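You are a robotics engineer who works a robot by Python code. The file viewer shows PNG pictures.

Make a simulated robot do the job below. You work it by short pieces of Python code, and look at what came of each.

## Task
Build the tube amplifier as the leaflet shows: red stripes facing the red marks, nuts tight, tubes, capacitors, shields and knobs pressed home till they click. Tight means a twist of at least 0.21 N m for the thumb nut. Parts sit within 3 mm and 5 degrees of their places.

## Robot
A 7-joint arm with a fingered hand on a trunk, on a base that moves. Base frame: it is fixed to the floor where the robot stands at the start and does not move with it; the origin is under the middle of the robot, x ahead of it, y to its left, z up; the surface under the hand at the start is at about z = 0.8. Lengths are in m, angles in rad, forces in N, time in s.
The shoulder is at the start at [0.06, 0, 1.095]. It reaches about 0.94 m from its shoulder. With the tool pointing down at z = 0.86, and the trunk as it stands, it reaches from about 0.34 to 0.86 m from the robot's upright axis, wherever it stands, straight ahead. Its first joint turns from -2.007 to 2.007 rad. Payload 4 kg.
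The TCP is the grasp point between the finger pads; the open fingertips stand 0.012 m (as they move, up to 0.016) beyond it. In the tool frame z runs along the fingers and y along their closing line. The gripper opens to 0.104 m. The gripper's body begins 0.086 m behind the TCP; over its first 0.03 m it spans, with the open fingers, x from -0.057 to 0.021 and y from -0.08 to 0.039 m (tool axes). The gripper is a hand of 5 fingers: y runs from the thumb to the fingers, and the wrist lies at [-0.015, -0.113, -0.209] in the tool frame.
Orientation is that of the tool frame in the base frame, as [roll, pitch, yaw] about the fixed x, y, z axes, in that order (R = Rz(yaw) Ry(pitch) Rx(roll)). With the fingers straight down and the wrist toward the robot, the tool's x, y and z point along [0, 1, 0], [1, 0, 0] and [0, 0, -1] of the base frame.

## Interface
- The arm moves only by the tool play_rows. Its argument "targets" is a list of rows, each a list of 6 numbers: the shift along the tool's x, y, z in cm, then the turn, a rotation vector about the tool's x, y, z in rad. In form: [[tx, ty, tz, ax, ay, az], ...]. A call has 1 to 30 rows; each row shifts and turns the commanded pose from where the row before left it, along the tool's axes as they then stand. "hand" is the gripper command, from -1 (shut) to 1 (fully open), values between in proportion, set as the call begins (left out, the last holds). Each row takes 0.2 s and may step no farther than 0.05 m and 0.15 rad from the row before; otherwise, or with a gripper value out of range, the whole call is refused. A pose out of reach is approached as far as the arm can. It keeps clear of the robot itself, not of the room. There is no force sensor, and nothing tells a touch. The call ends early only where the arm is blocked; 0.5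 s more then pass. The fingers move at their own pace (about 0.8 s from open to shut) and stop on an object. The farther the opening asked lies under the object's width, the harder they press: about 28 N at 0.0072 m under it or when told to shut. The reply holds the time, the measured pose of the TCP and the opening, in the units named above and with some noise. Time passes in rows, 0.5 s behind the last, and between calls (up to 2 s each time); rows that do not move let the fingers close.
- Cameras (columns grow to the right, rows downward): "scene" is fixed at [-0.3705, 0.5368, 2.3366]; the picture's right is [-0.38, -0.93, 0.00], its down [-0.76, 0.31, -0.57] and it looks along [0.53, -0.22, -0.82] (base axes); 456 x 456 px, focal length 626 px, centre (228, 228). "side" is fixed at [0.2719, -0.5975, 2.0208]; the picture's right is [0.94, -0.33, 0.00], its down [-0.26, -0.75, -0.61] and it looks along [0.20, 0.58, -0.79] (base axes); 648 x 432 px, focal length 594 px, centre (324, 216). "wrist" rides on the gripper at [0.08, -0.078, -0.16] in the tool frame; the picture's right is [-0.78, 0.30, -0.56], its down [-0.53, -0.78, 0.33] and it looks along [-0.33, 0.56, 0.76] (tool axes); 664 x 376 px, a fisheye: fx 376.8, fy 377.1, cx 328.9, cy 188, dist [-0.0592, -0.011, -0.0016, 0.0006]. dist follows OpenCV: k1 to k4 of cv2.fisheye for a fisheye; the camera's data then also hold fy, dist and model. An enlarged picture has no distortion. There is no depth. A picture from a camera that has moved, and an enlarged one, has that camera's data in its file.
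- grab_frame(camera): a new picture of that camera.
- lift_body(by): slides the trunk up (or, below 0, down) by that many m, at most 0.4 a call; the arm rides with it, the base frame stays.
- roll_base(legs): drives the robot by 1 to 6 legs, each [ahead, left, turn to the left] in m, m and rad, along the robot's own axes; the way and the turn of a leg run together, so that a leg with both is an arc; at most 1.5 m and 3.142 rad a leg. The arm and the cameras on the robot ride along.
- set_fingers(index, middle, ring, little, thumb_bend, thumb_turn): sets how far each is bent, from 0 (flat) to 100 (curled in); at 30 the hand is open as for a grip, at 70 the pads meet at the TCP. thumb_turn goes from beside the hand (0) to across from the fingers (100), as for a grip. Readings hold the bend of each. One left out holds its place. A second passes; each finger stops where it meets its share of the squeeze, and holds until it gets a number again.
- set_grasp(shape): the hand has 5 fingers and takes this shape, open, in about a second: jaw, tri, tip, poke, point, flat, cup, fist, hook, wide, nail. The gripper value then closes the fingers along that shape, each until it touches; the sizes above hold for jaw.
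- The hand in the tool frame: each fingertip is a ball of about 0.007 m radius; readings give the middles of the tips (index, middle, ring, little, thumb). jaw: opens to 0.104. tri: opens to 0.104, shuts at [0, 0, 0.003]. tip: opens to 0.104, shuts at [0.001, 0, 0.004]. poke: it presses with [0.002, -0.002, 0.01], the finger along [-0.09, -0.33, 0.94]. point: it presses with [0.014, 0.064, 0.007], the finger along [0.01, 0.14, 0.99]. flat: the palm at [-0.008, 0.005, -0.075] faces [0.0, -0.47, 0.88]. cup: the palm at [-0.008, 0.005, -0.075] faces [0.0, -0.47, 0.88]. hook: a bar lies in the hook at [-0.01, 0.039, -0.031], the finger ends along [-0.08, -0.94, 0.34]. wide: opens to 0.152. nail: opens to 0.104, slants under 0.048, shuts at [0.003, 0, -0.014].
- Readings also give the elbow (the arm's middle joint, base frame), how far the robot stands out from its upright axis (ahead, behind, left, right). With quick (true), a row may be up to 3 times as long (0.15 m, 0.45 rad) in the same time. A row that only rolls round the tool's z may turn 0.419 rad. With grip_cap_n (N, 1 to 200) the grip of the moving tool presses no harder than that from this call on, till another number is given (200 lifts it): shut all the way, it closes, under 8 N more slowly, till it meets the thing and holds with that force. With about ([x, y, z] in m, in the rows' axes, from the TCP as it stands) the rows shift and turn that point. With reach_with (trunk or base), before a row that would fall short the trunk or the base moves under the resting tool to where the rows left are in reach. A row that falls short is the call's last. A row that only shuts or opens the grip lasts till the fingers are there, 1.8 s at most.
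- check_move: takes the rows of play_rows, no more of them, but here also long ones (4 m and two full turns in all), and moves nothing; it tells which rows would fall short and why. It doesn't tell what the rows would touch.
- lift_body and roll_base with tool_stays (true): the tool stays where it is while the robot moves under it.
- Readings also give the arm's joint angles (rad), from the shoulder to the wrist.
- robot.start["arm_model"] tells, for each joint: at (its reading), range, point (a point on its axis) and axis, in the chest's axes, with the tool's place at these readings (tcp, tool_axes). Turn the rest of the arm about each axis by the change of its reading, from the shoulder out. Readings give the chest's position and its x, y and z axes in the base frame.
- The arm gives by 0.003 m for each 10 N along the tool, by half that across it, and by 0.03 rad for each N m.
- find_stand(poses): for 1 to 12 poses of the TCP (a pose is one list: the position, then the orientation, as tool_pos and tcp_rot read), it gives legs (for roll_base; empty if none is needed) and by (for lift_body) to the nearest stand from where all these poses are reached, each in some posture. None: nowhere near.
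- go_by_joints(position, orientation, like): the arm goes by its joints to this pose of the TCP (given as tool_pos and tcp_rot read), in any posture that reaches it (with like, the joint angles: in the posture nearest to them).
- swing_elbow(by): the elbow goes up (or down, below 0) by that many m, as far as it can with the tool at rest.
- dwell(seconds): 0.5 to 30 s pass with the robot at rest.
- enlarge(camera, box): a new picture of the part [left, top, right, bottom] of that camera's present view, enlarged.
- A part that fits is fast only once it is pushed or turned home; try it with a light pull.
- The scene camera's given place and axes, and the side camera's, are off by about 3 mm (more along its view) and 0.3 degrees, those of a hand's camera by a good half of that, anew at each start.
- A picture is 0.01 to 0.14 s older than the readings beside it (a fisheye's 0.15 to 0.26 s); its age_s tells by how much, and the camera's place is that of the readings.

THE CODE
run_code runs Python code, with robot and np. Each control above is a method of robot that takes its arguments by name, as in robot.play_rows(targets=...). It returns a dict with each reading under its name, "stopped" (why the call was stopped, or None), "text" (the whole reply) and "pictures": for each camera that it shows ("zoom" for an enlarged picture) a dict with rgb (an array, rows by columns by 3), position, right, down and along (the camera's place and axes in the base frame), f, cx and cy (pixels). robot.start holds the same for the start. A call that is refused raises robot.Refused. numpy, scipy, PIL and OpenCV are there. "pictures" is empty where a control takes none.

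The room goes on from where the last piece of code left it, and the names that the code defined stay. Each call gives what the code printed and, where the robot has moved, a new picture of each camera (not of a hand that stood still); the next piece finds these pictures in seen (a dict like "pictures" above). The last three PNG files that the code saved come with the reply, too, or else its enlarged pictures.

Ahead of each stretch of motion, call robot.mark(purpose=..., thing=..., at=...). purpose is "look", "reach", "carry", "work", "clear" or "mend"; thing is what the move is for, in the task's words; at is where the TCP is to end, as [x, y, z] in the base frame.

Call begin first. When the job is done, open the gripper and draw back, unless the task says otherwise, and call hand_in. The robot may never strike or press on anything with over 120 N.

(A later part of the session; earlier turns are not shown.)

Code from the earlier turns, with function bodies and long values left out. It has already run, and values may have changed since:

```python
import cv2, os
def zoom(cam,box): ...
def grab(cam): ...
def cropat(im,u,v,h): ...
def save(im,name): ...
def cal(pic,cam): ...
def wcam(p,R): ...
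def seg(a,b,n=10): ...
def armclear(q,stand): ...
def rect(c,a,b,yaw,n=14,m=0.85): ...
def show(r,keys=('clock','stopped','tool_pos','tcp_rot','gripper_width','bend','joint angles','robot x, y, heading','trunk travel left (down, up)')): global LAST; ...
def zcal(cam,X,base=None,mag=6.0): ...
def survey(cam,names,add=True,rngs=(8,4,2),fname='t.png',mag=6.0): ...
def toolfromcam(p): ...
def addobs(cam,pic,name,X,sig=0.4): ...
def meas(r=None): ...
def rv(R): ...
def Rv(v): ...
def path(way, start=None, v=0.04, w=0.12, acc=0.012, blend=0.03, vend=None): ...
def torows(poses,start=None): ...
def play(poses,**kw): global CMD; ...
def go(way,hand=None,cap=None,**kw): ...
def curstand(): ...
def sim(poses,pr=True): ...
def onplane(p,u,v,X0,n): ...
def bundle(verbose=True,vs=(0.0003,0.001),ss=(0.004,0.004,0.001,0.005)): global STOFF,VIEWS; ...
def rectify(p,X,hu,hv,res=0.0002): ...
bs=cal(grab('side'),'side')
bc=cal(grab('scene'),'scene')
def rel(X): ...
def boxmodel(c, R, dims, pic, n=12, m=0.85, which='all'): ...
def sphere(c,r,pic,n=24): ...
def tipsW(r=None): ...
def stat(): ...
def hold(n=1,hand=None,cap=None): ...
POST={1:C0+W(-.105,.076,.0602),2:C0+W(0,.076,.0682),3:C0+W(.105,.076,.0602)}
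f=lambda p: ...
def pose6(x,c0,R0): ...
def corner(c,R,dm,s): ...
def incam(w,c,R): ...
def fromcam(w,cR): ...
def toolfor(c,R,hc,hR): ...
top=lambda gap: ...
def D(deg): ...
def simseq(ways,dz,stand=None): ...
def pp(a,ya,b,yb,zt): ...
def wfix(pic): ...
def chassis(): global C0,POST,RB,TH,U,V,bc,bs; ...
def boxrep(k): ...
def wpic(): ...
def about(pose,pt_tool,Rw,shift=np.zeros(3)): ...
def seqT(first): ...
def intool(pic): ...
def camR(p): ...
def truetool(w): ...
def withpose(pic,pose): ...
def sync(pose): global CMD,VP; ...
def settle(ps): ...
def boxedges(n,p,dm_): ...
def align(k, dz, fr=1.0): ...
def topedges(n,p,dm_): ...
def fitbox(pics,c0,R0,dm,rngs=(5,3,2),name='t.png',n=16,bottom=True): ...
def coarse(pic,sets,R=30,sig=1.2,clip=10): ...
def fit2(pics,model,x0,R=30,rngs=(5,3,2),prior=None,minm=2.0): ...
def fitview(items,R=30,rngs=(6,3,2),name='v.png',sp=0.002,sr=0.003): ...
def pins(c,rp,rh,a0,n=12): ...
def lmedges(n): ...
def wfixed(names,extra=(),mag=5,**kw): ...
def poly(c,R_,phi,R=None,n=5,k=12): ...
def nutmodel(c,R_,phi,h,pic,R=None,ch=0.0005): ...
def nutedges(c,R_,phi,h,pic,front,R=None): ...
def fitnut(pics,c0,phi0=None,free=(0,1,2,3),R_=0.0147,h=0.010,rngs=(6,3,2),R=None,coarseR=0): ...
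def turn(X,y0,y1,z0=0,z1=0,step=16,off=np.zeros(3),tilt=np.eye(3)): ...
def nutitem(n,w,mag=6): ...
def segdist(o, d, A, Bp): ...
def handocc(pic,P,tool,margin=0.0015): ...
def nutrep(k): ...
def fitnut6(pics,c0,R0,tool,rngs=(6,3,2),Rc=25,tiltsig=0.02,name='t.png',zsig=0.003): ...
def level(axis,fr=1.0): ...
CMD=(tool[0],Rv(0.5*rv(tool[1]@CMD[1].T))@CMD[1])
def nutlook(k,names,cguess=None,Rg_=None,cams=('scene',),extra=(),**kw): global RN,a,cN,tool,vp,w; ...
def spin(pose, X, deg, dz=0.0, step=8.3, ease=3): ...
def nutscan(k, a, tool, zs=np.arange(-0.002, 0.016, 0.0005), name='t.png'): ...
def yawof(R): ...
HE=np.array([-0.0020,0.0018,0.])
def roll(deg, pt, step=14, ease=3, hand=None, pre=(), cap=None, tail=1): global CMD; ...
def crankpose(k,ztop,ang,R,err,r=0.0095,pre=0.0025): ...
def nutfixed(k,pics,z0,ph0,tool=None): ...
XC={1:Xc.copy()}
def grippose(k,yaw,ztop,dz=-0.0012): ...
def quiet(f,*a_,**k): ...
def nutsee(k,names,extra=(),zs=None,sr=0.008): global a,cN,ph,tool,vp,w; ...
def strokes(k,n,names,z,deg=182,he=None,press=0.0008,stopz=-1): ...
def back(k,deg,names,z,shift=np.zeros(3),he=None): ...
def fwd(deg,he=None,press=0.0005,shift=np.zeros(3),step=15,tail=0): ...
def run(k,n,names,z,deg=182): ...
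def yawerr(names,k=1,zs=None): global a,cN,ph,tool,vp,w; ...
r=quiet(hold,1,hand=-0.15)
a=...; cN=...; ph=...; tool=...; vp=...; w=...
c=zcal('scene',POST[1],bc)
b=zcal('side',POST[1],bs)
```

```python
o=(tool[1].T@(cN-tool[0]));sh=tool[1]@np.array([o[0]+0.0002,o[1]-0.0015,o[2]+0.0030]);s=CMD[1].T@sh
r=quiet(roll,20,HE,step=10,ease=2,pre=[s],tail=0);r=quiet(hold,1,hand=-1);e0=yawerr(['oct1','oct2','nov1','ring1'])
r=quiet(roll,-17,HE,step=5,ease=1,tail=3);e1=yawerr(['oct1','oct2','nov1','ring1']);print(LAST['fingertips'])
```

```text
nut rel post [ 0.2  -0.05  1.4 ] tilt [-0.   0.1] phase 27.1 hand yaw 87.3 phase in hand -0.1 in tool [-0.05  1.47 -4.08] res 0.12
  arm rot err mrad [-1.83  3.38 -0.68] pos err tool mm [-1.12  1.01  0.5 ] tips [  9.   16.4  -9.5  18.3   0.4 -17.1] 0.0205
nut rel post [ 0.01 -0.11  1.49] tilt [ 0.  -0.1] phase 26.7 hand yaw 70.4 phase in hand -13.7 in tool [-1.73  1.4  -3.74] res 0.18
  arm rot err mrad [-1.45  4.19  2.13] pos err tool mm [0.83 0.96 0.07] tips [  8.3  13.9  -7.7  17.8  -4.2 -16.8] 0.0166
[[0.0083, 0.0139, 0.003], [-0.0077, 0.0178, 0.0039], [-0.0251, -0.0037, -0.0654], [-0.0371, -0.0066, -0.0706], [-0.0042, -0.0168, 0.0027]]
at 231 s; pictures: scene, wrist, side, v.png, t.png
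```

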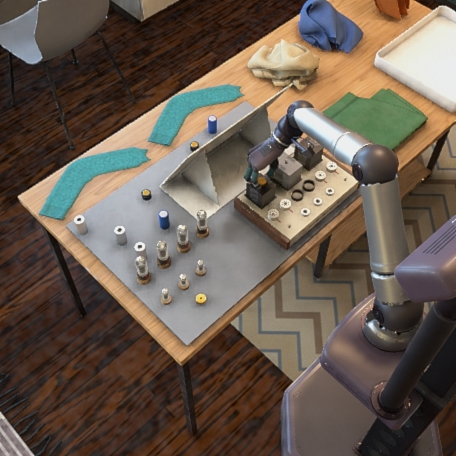

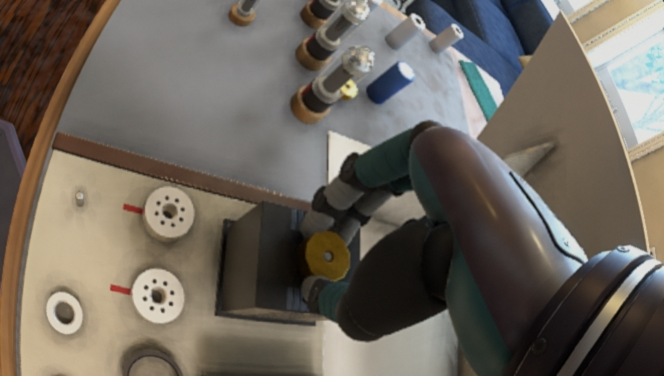

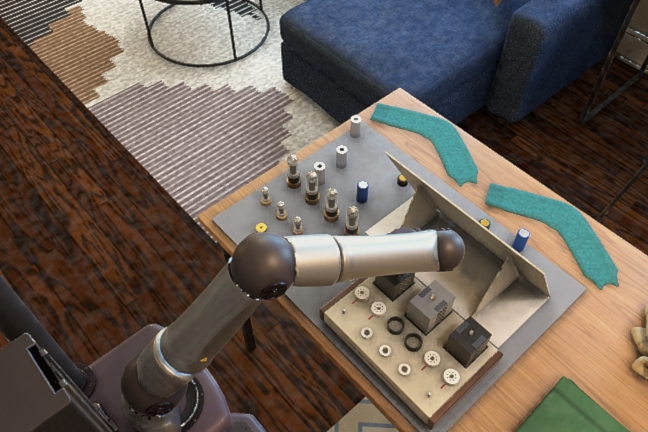

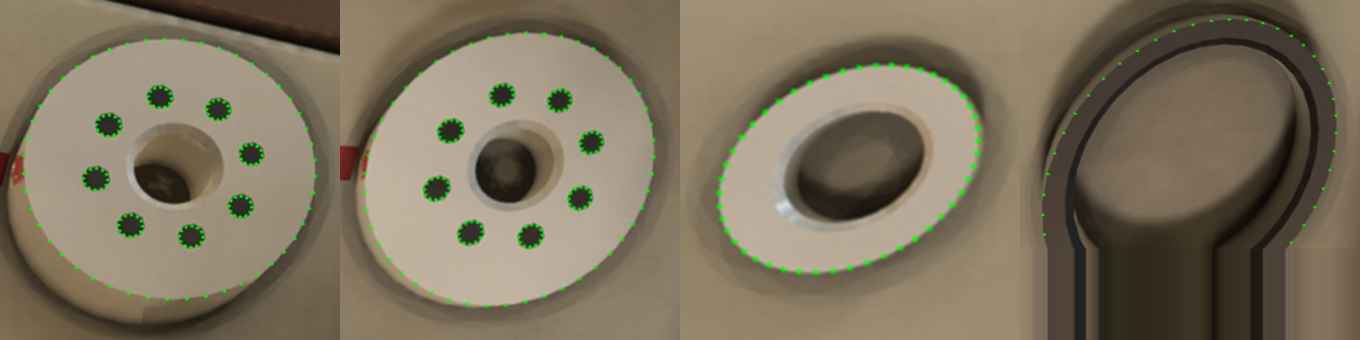

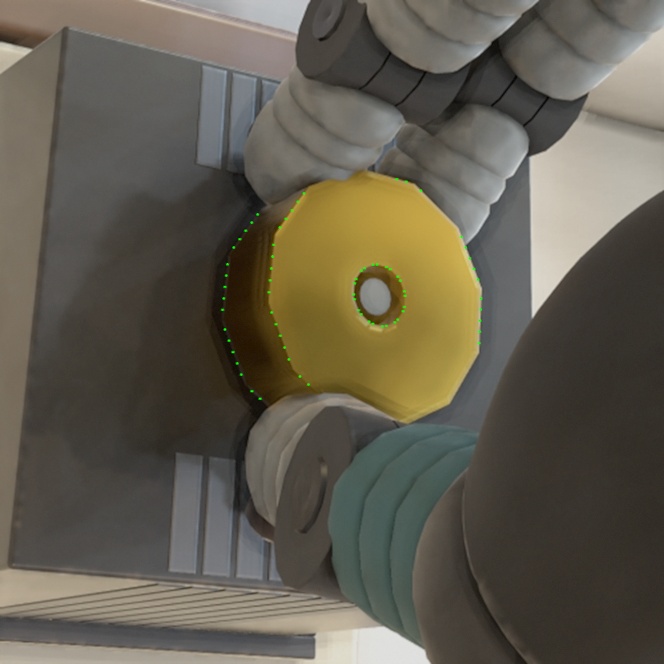

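```python
r=quiet(roll,-7,HE,step=4,ease=1,tail=3);e1=yawerr(['oct1','oct2','nov1','ring1']);print(LAST['fingertips']);t1=(tool[0].copy(),tool[1].copy())
r=quiet(hold,1,hand=-0.15);e2=yawerr(['oct1','oct2','nov1','ring1'])
print('spring-back mrad',rv(t1[1]@tool[1].T)*1000,'mm tool',tool[1].T@(t1[0]-tool[0])*1000)
```

```text
nut rel post [ 0.08 -1.59  3.89] tilt [-0.  0.] phase 27.0 hand yaw 63.7 phase in hand -6.7 in tool [-3.42 -6.19 -5.53] res 0.13
  arm rot err mrad [8.48 5.12 7.43] pos err tool mm [ 3.94  7.71 -0.6 ] tips [  5.5   8.3 -15.5   9.9  11.5   5.1] 0.0078
[[0.0055, 0.0083, 0.0034], [-0.0155, 0.0099, 0.0032], [-0.0251, -0.0037, -0.0654], [-0.0371, -0.0066, -0.0706], [0.0115, 0.0051, -0.0049]]
nut rel post [-0.67 -0.36  2.93] tilt [-0.8 -0.5] phase 27.3 hand yaw 63.3 phase in hand -6.0 in tool [-0.29  1.74 -3.63] res 0.16
  arm rot err mrad [-11.58  -4.08  -0.04] pos err tool mm [-0.04  0.94 -1.5 ] tips [  9.3  28.9  -9.3  29.5   0.6 -29.8] 0.0453
spring-back mrad [20.0409  9.2439  7.4571] mm tool [3.9897 6.776  0.8025]
at 234 s; pictures: scene, wrist, side, v.png, t.png
```

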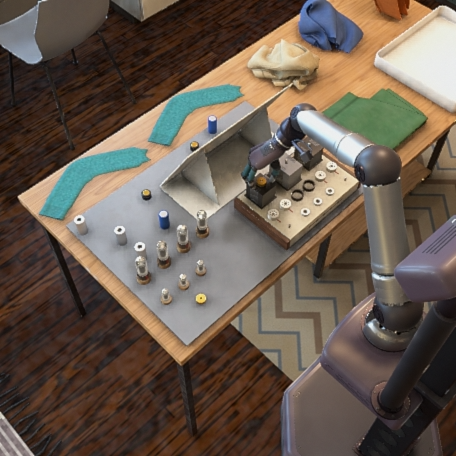

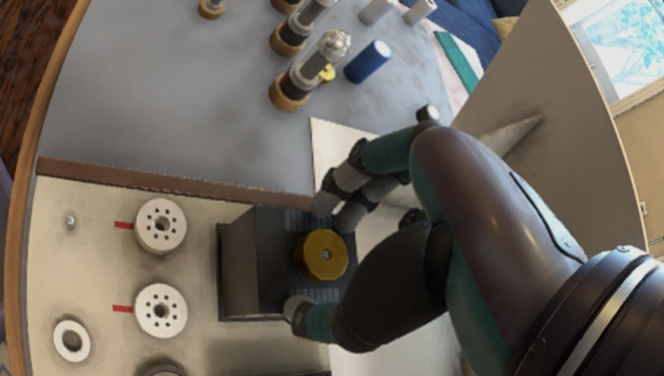

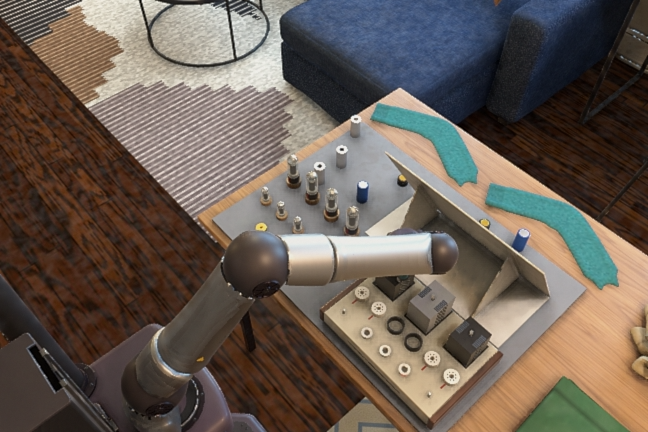

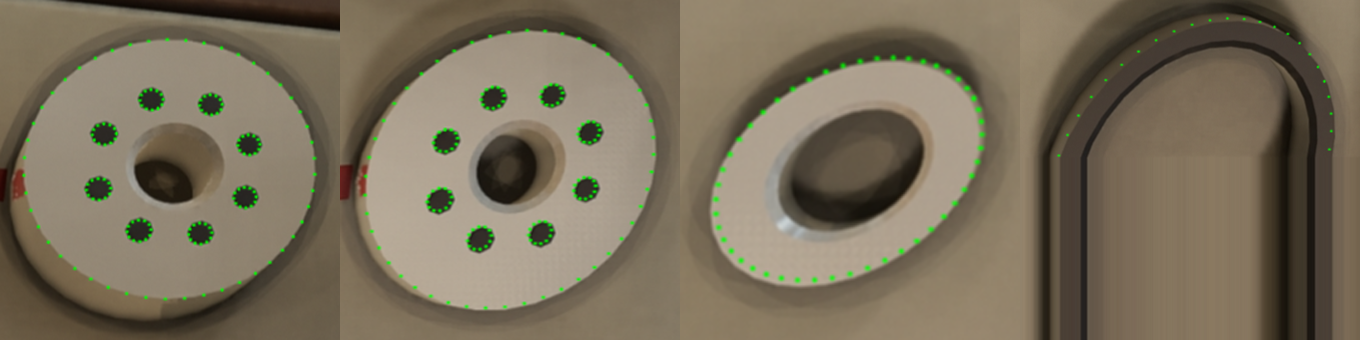

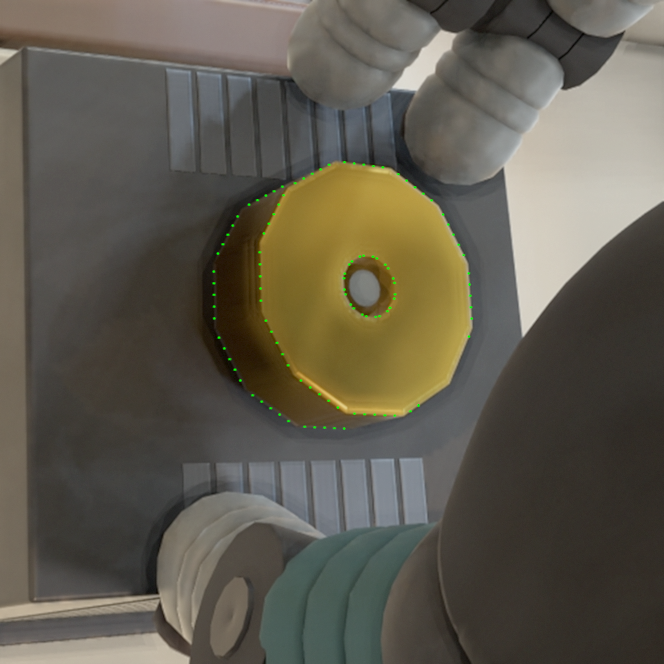

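```python
NM1b=['oct1','oct2','nov1']
def gauge(names,k,extra=(),zs=None):
    global vp,w,tool,a,cN,ph
    for _ in range(2): grab('wrist')
    vp,w=quiet(wfixed,names,extra,sr=0.006,sp=0.006,R=60);tool=truetool(withpose({},vp));e=rv(tool[1]@CMD[1].T)*1000;d=CMD[1].T@(tool[0]-CMD[0])*1000
    a=withpose(cal(zoom('wrist',[255,195,385,325]),'wrist'),vp);cN,ph=nutscan(k,a,tool,zs=np.arange(0.0005,0.0022,0.0004) if zs is None else zs)
    print('  arm rot err',e.round(1),'pos err tool',d.round(2),'reading',(CMD[1].T@(meas()[0]-CMD[0])*1000).round(1),'tips',(np.array(LAST['fingertips'])[[0,1,4]]*1000).ravel().round(1),LAST['gripper_width']);return e,d
e0,d0=gauge(NM1b,1,['T1s'])
r=quiet(hold,1,hand=-0.73);e1,d1=gauge(NM1b,1,['T1s'])
p0,R0_=CMD
r=quiet(play,[(p0+R0_@[-x_,0,0],R0_) for x_ in(.0015,.003,.0045,.005,.005)]);e2,d2=gauge(NM1b,1,['T1s'])
```

```text
nut rel post [ 0.1  -0.06  1.57] tilt [-0.  -0.1] phase 27.3 hand yaw 63.3 phase in hand -5.9 in tool [-0.38  1.85 -3.44] res 0.19
  arm rot err [ 2.   3.  -0.8] pos err tool [-0.54  0.33 -0.31] reading [ 2.1 -1.3 -1.3] tips [  9.3  28.9   4.   -9.3  29.5   1.8   0.6 -29.8   2.5] 0.0453
nut rel post [ 0.09 -0.06  1.37] tilt [ 0. -0.] phase 27.4 hand yaw 63.3 phase in hand -5.9 in tool [-0.28  1.69 -3.87] res 0.18
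  arm rot err [ 2.6  5.  -0.5] pos err tool [-0.64  0.5   0.33] reading [ 2.  -1.4 -0.9] tips [  8.9  17.4   2.7 -10.1  17.6   3.1   0.6 -17.    2.3] 0.0225
nut rel post [ 0.19 -0.19  1.6 ] tilt [ 0. -0.] phase 27.5 hand yaw 63.4 phase in hand -5.9 in tool [ 1.15  1.53 -3.86] res 0.14
  arm rot err [2.7 7.1 2.4] pos err tool [3.01 0.52 0.1 ] reading [ 5.5  0.3 -0.4] tips [  9.5  16.5   3.6  -9.8  17.    3.4   0.6 -17.    2.3] 0.0208
at 237 s; pictures: scene, wrist, side, v.png, t.png
```

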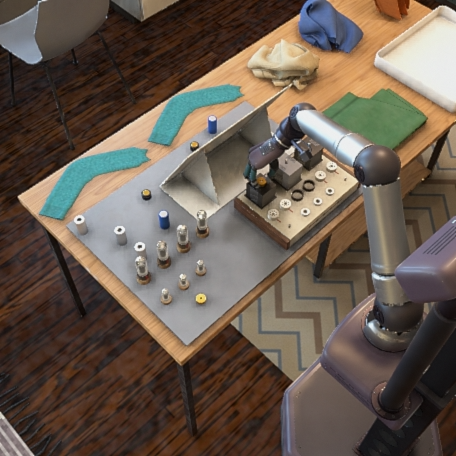

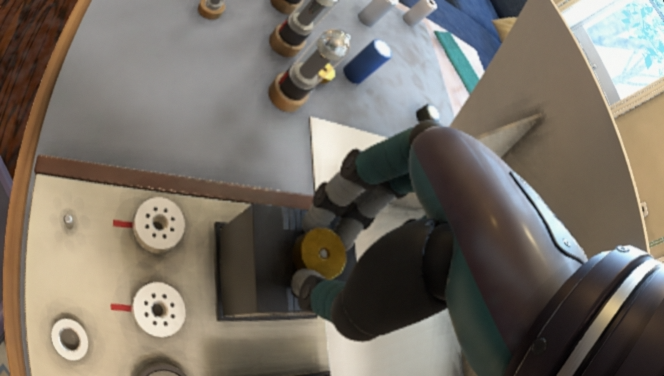

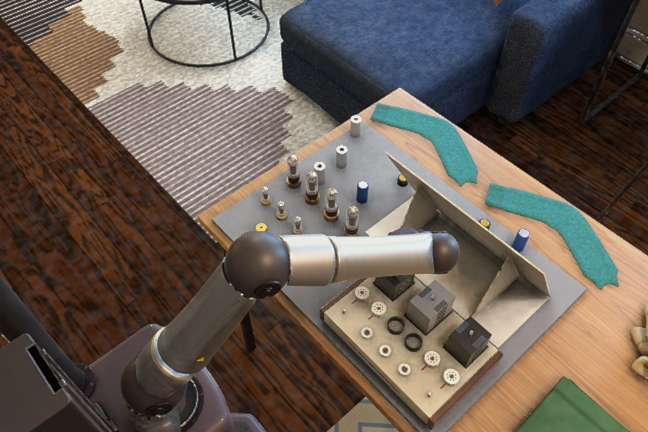

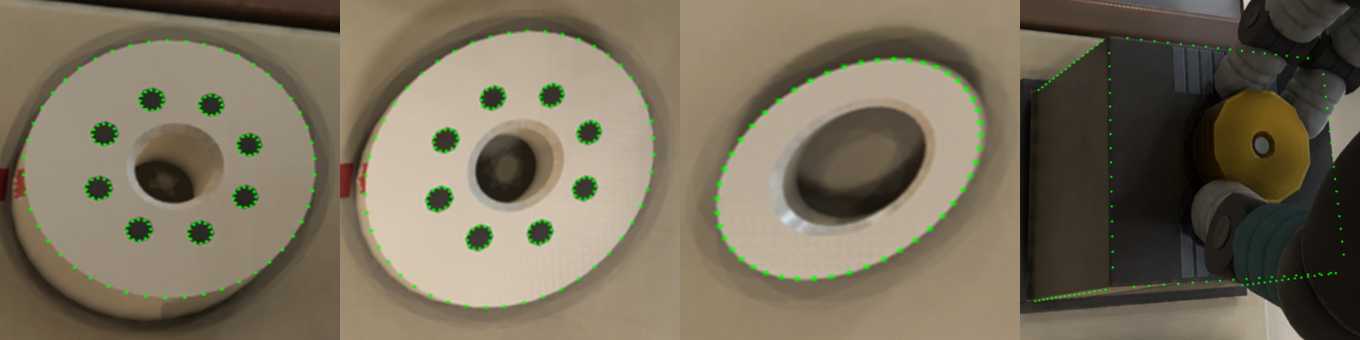

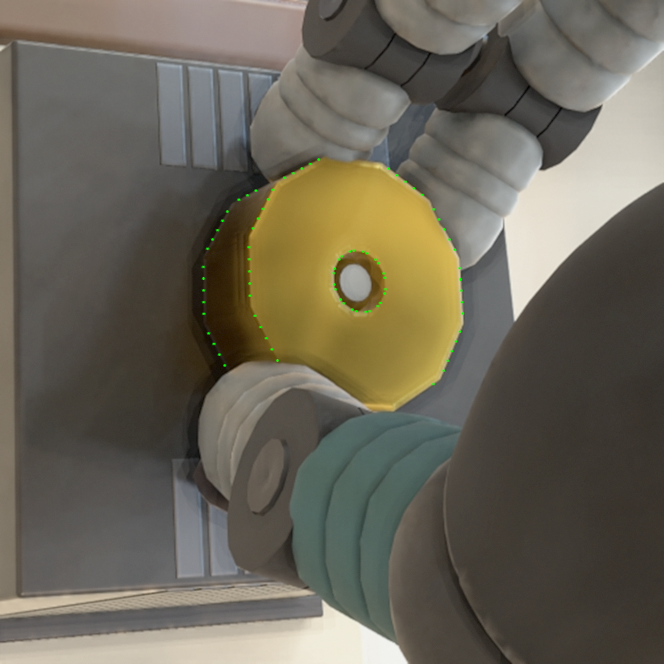

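```python
HE2=np.array([0.0032,0.0012,0])
r=quiet(roll,-11,HE2,step=4,ease=1,tail=3);e3,d3=gauge(NM1b,1,['T1s'])
```

```text
nut rel post [ 0.07 -0.32  1.84] tilt [-0. -0.] phase 27.4 hand yaw 52.6 phase in hand 4.8 in tool [ 0.74  1.28 -3.68] res 0.09
  arm rot err [1.9 9.8 5.3] pos err tool [ 3.75  0.58 -0.33] reading [ 4.9 -0.3 -0.3] tips [  9.8  16.7   3.1  -7.7  17.6   3.2  -1.4 -17.2   2.5] 0.0198
at 238 s; pictures: scene, wrist, side, v.png, t.png
```

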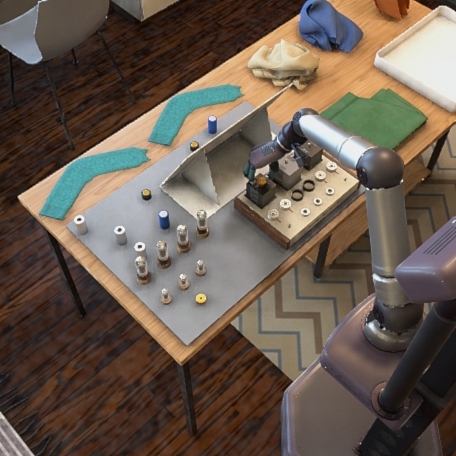

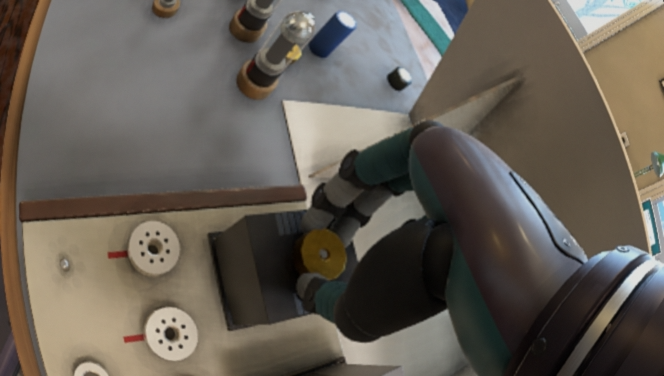

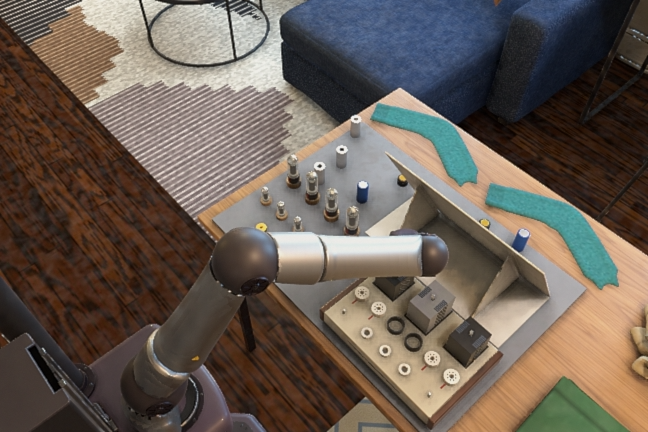

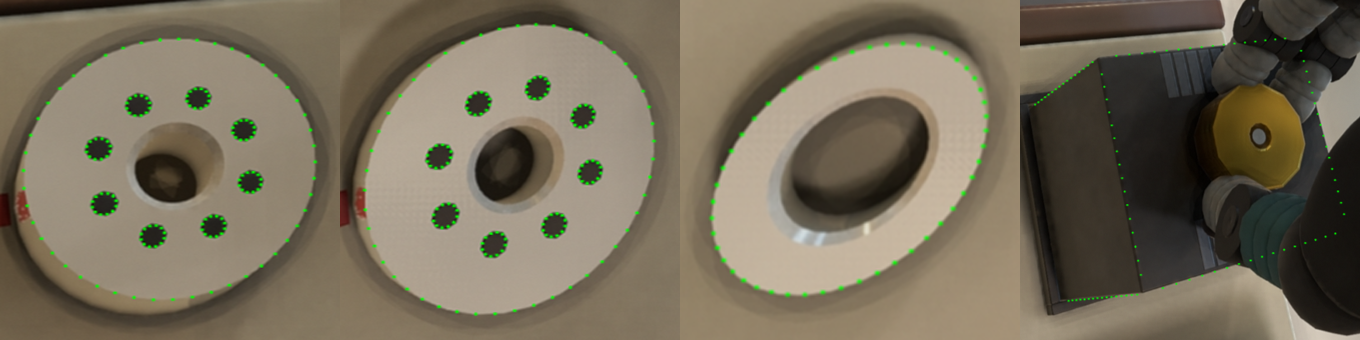

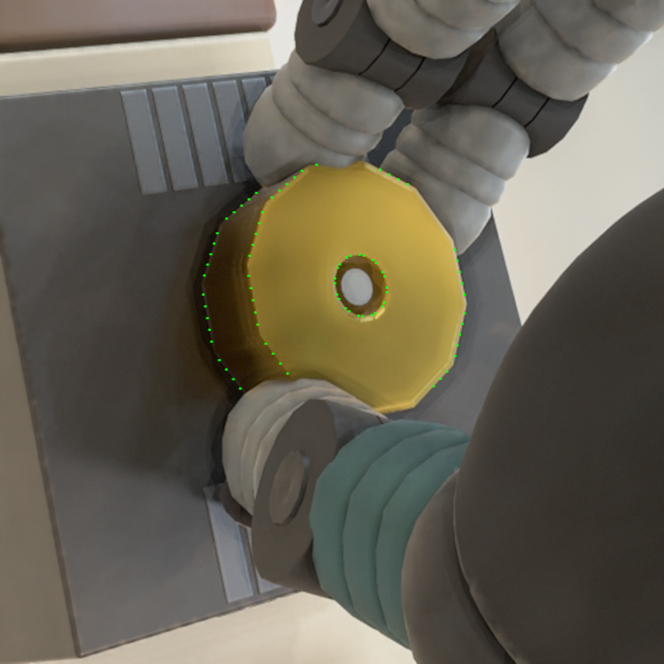

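```python
names=['grab','zoom','cal','zcal','proj','ray','onz','tri','fitview','wfixed','withpose','truetool','intool','nutitem','fitnut6','nutrep','nutscan','nutsee','nutfixed','gauge','yawerr','meas','show','path','settle','play','go','hold','torows','sim','simseq','armclear','about','spin','level','roll','yawof','fwd','back','run','grippose','quiet','stat','W','uv','D','fitcirc','fitmodel','fit2','coarse','survey','rectify','handocc','cropat','tile','save','draw','circ','poly']
s_=grab('side');c_=grab('scene');w_=grab('wrist')
save(cv2.resize(s_['rgb'],None,fx=2,fy=2,interpolation=cv2.INTER_CUBIC),'a.png');save(cv2.resize(c_['rgb'],None,fx=2,fy=2,interpolation=cv2.INTER_CUBIC),'b.png');save(cv2.resize(w_['rgb'],None,fx=2,fy=2,interpolation=cv2.INTER_CUBIC),'c.png')
print(LAST['clock'])
```

```text
237.8
at 238 s; pictures: a.png, b.png, c.png
```

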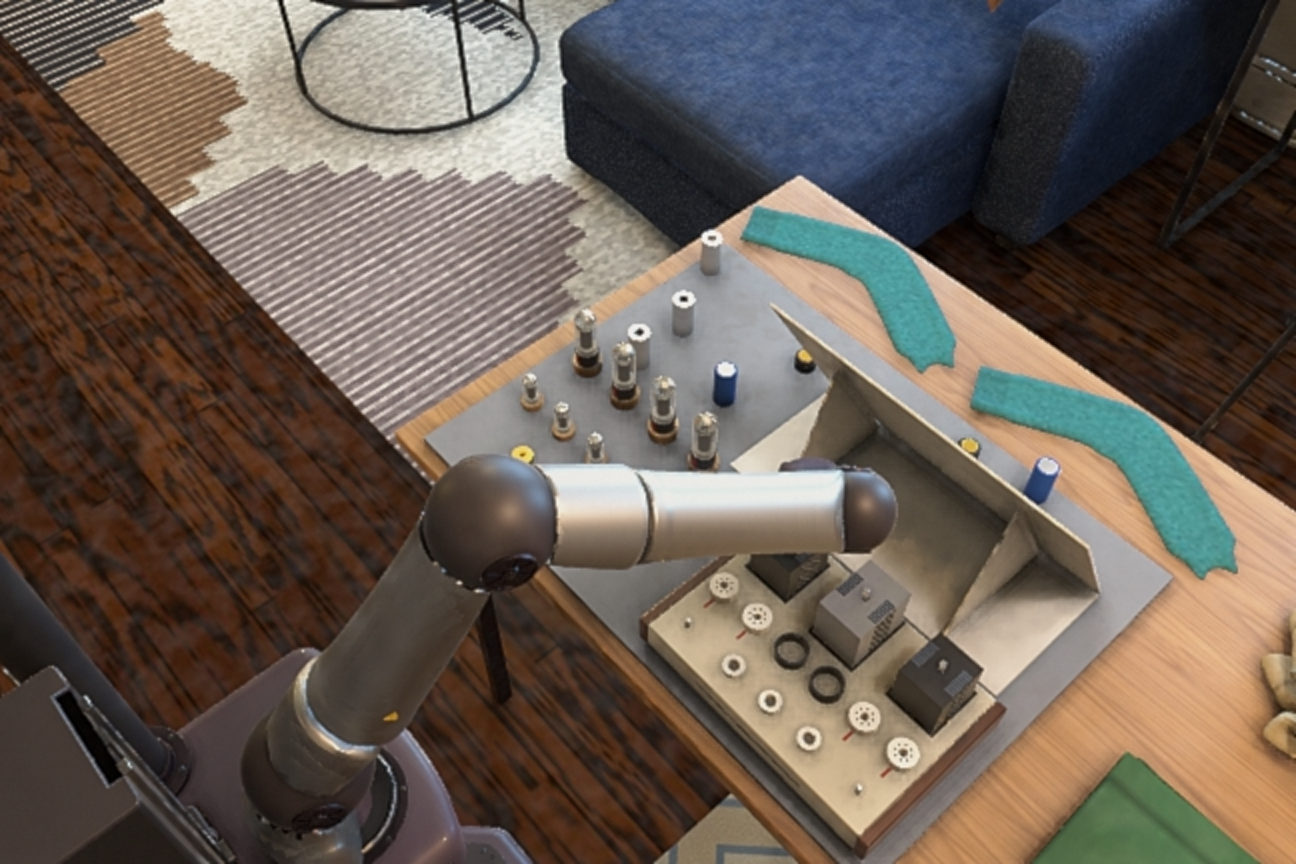

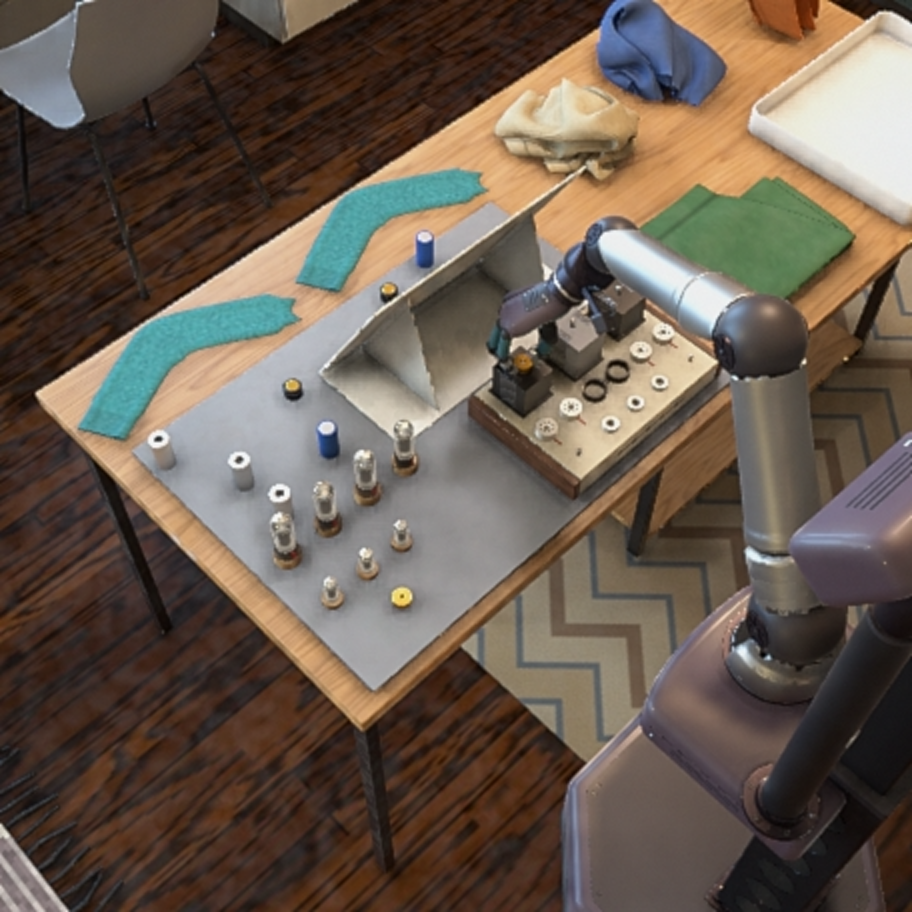

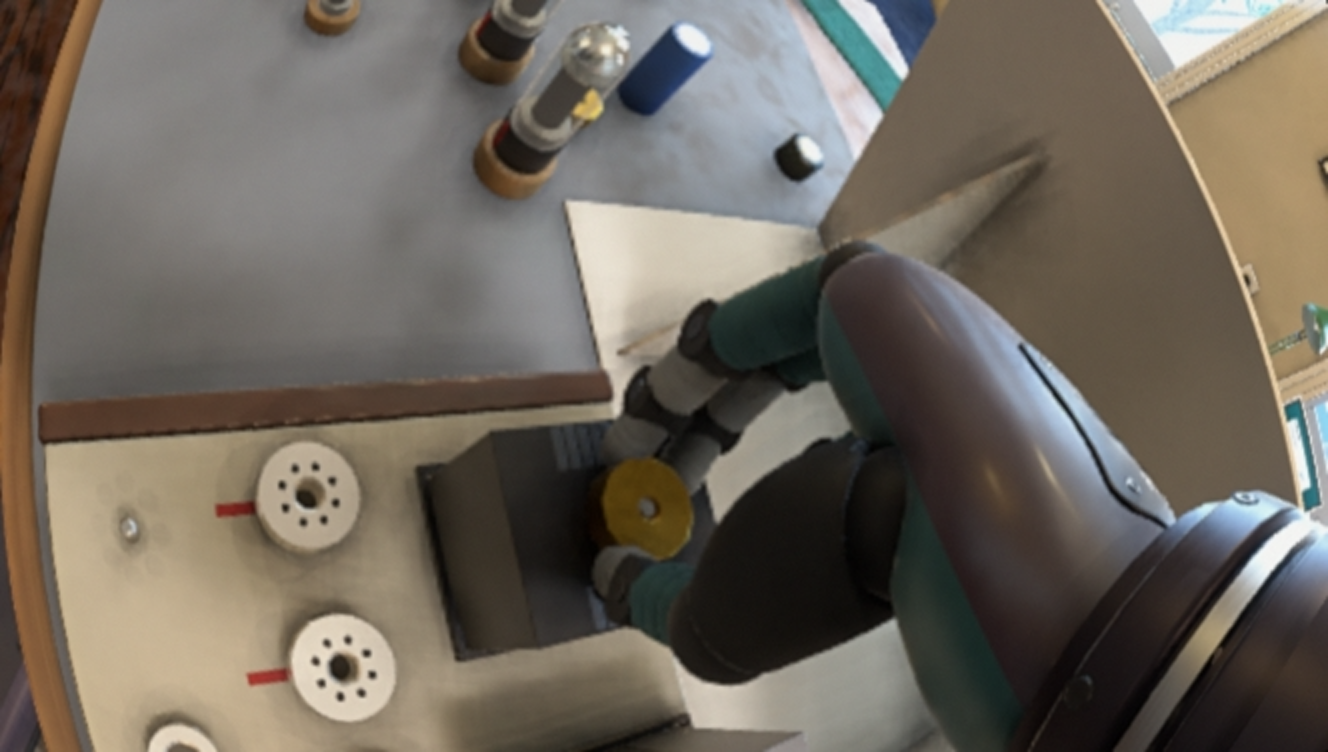

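```python
robot.mark(purpose='work',thing='thumb nut',at=[float(x) for x in CMD[0]])
# keep the same centre of turning (post axis) as before
pt=CMD[1].T@(XC[1]-CMD[0]);pt[2]=0;print(pt)
r=roll(-5,np.array([-0.002,0.0018,0]),step=3,ease=1,tail=1)
e,d=gauge(['oct1','oct2','nov1'],1,['T1s'])
```

```text
[0.003  0.0025 0.    ]
clock: 238.6 | stopped: None | gripper_width: 0.0201 | bend: [64.0, 62.0, 100.0, 100.0, 62.0, 100.0] | joint angles: [0.382, 0.593, 0.012, 1.445, 0.728, 1.002, -1.576]
  uvz [0.2361 0.6088 0.9311] err mm [-4.5  1.3  0.1] mrad [-3.2  7.6 11.4] rows 3 yaw 47.3
nut rel post [ 0.09 -0.3   1.79] tilt [-0. -0.] phase 27.1 hand yaw 49.0 phase in hand 8.1 in tool [ 0.69  0.83 -3.81] res 0.13
  arm rot err [-0.   6.5 29.6] pos err tool [ 3.72  0.47 -0.16] reading [ 4.7 -0.4 -0.1] tips [ 10.6  14.9   3.   -8.4  17.2   2.9  -1.4 -17.2   2.5] 0.0201
at 239 s; pictures: scene, wrist, side, v.png, t.png
```

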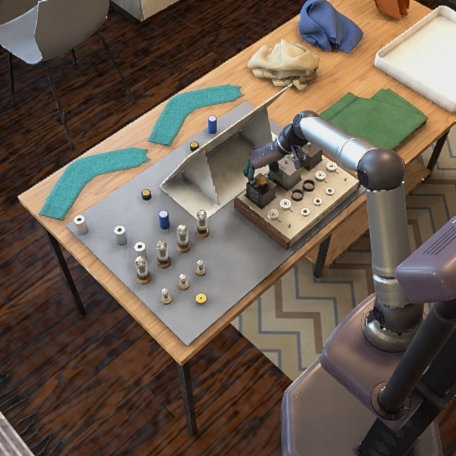

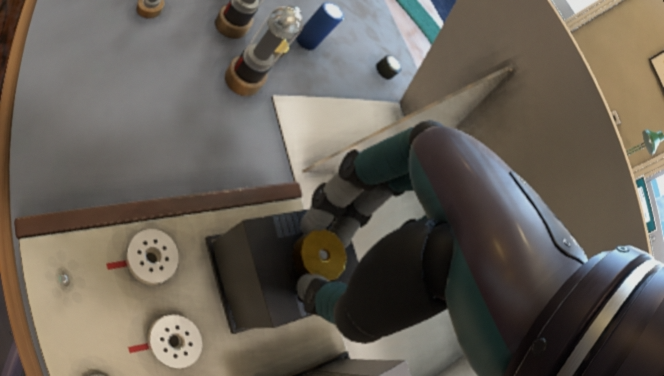

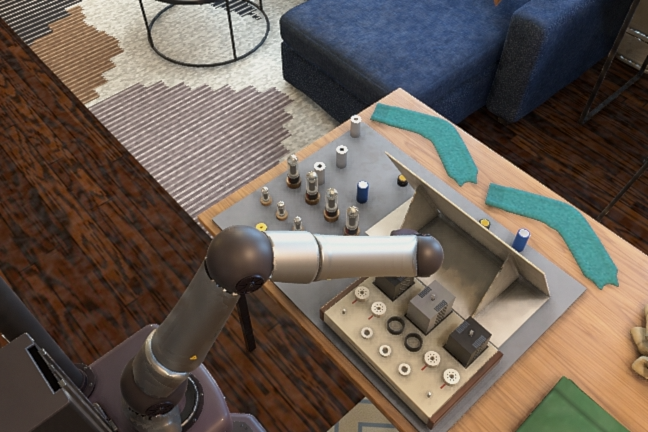

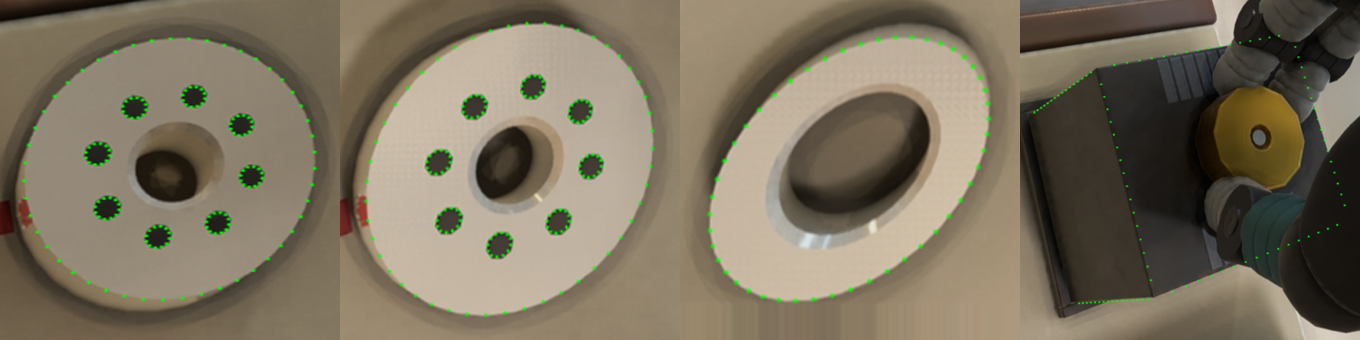

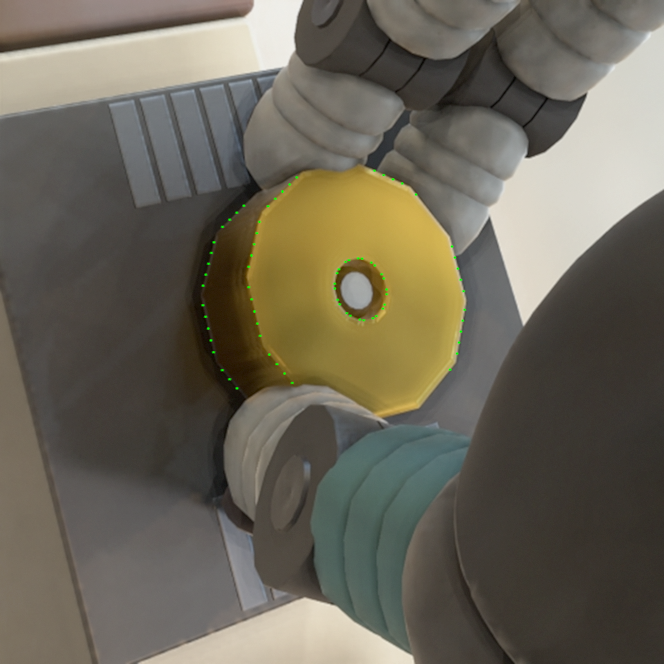

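```python
hold(2)
e,d=gauge(['oct1','oct2','nov1'],1,['T1s'])
```

```text
clock: 239.2 | stopped: None | gripper_width: 0.0201 | bend: [64.0, 63.0, 100.0, 100.0, 62.0, 100.0] | joint angles: [0.382, 0.592, 0.01, 1.445, 0.728, 1.002, -1.576]
  uvz [0.2363 0.6089 0.9312] err mm [-4.3  1.2  0.2] mrad [-3.2  7.6 11.4] rows 2
nut rel post [ 0.03 -0.29  1.75] tilt [ 0. -0.] phase 27.1 hand yaw 48.0 phase in hand 9.1 in tool [ 1.01  0.8  -3.72] res 0.13
  arm rot err [ 1.7  9.8 12.5] pos err tool [ 3.45  0.55 -0.2 ] reading [ 4.4 -0.4 -0.2] tips [ 10.6  14.9   3.   -8.4  17.2   2.9  -1.4 -17.2   2.5] 0.0201
at 239 s; pictures: scene, wrist, side, v.png, t.png
```

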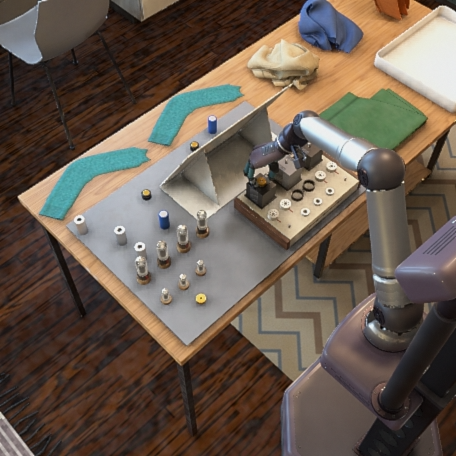

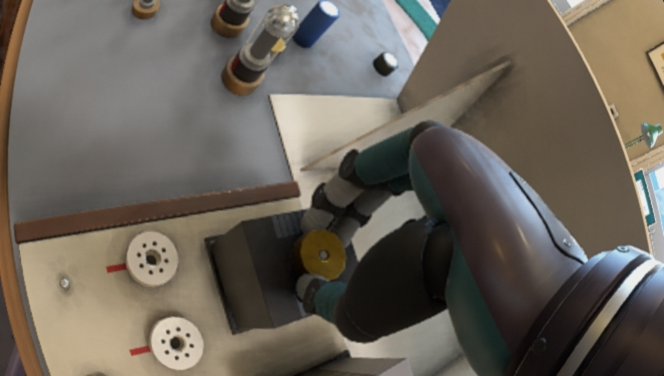

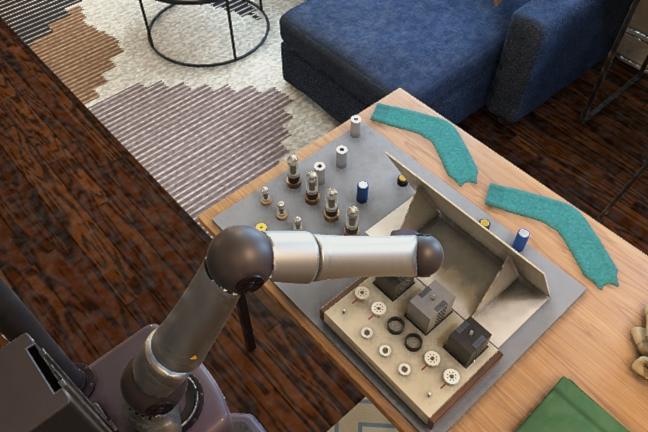

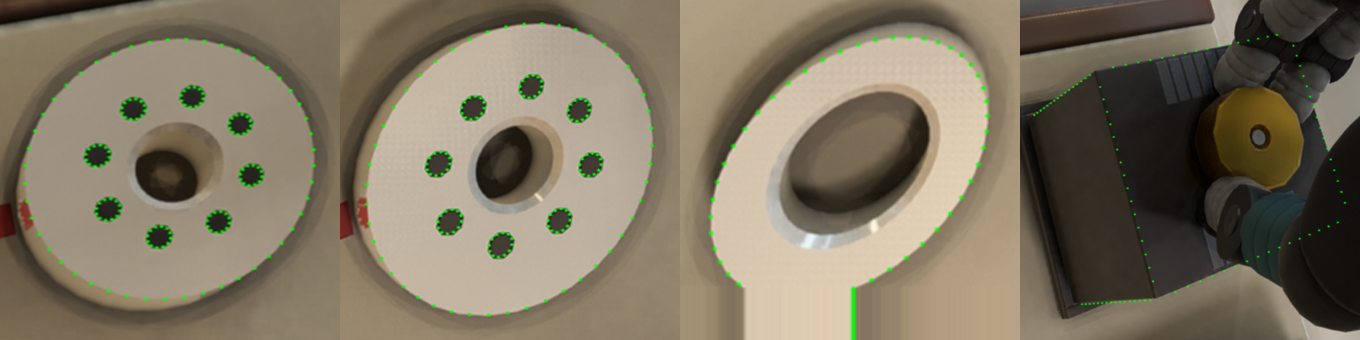

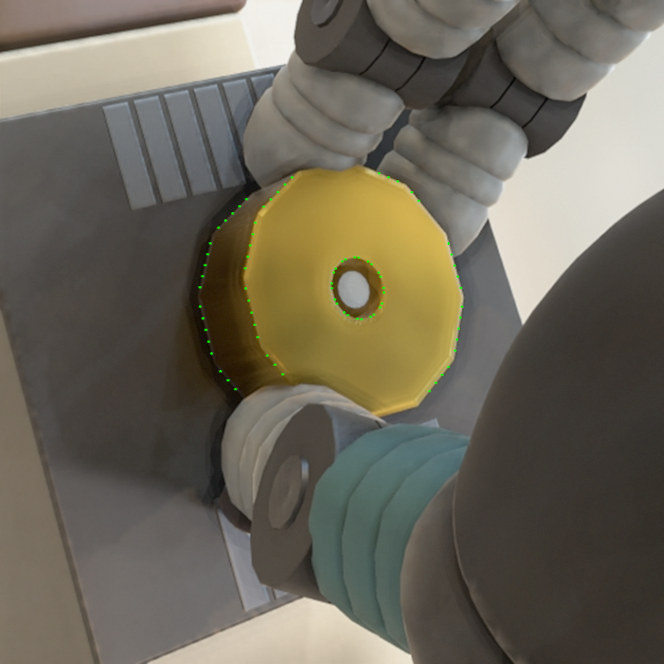

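```python
robot.mark(purpose='clear',thing='thumb nut',at=[float(x) for x in CMD[0]])
hold(3,hand=-0.1)
e,d=gauge(['oct1','oct2','nov1'],1,['T1s'])
```

```text
clock: 240.8 | stopped: None | gripper_width: 0.0479 | bend: [52.0, 52.0, 95.0, 97.0, 50.0, 100.0] | joint angles: [0.379, 0.588, 0.009, 1.445, 0.73, 0.99, -1.567]
  uvz [0.2382 0.6119 0.9316] err mm [-0.8  0.5  0.6] mrad [-4.5  3.9 -2.6] rows 3
nut rel post [-0.06 -0.02  1.46] tilt [ 0.  -0.2] phase 27.5 hand yaw 47.1 phase in hand 10.4 in tool [ 4.22  0.25 -2.58] res 0.19
  arm rot err [-1.7  4.7 -2.8] pos err tool [ 0.09  1.32 -1.04] reading [ 0.9  0.1 -0.6] tips [  9.1  30.6   3.9  -8.9  30.    3.9  -1.  -32.3   3.3] 0.0479
at 241 s; pictures: scene, wrist, side, v.png, t.png
```

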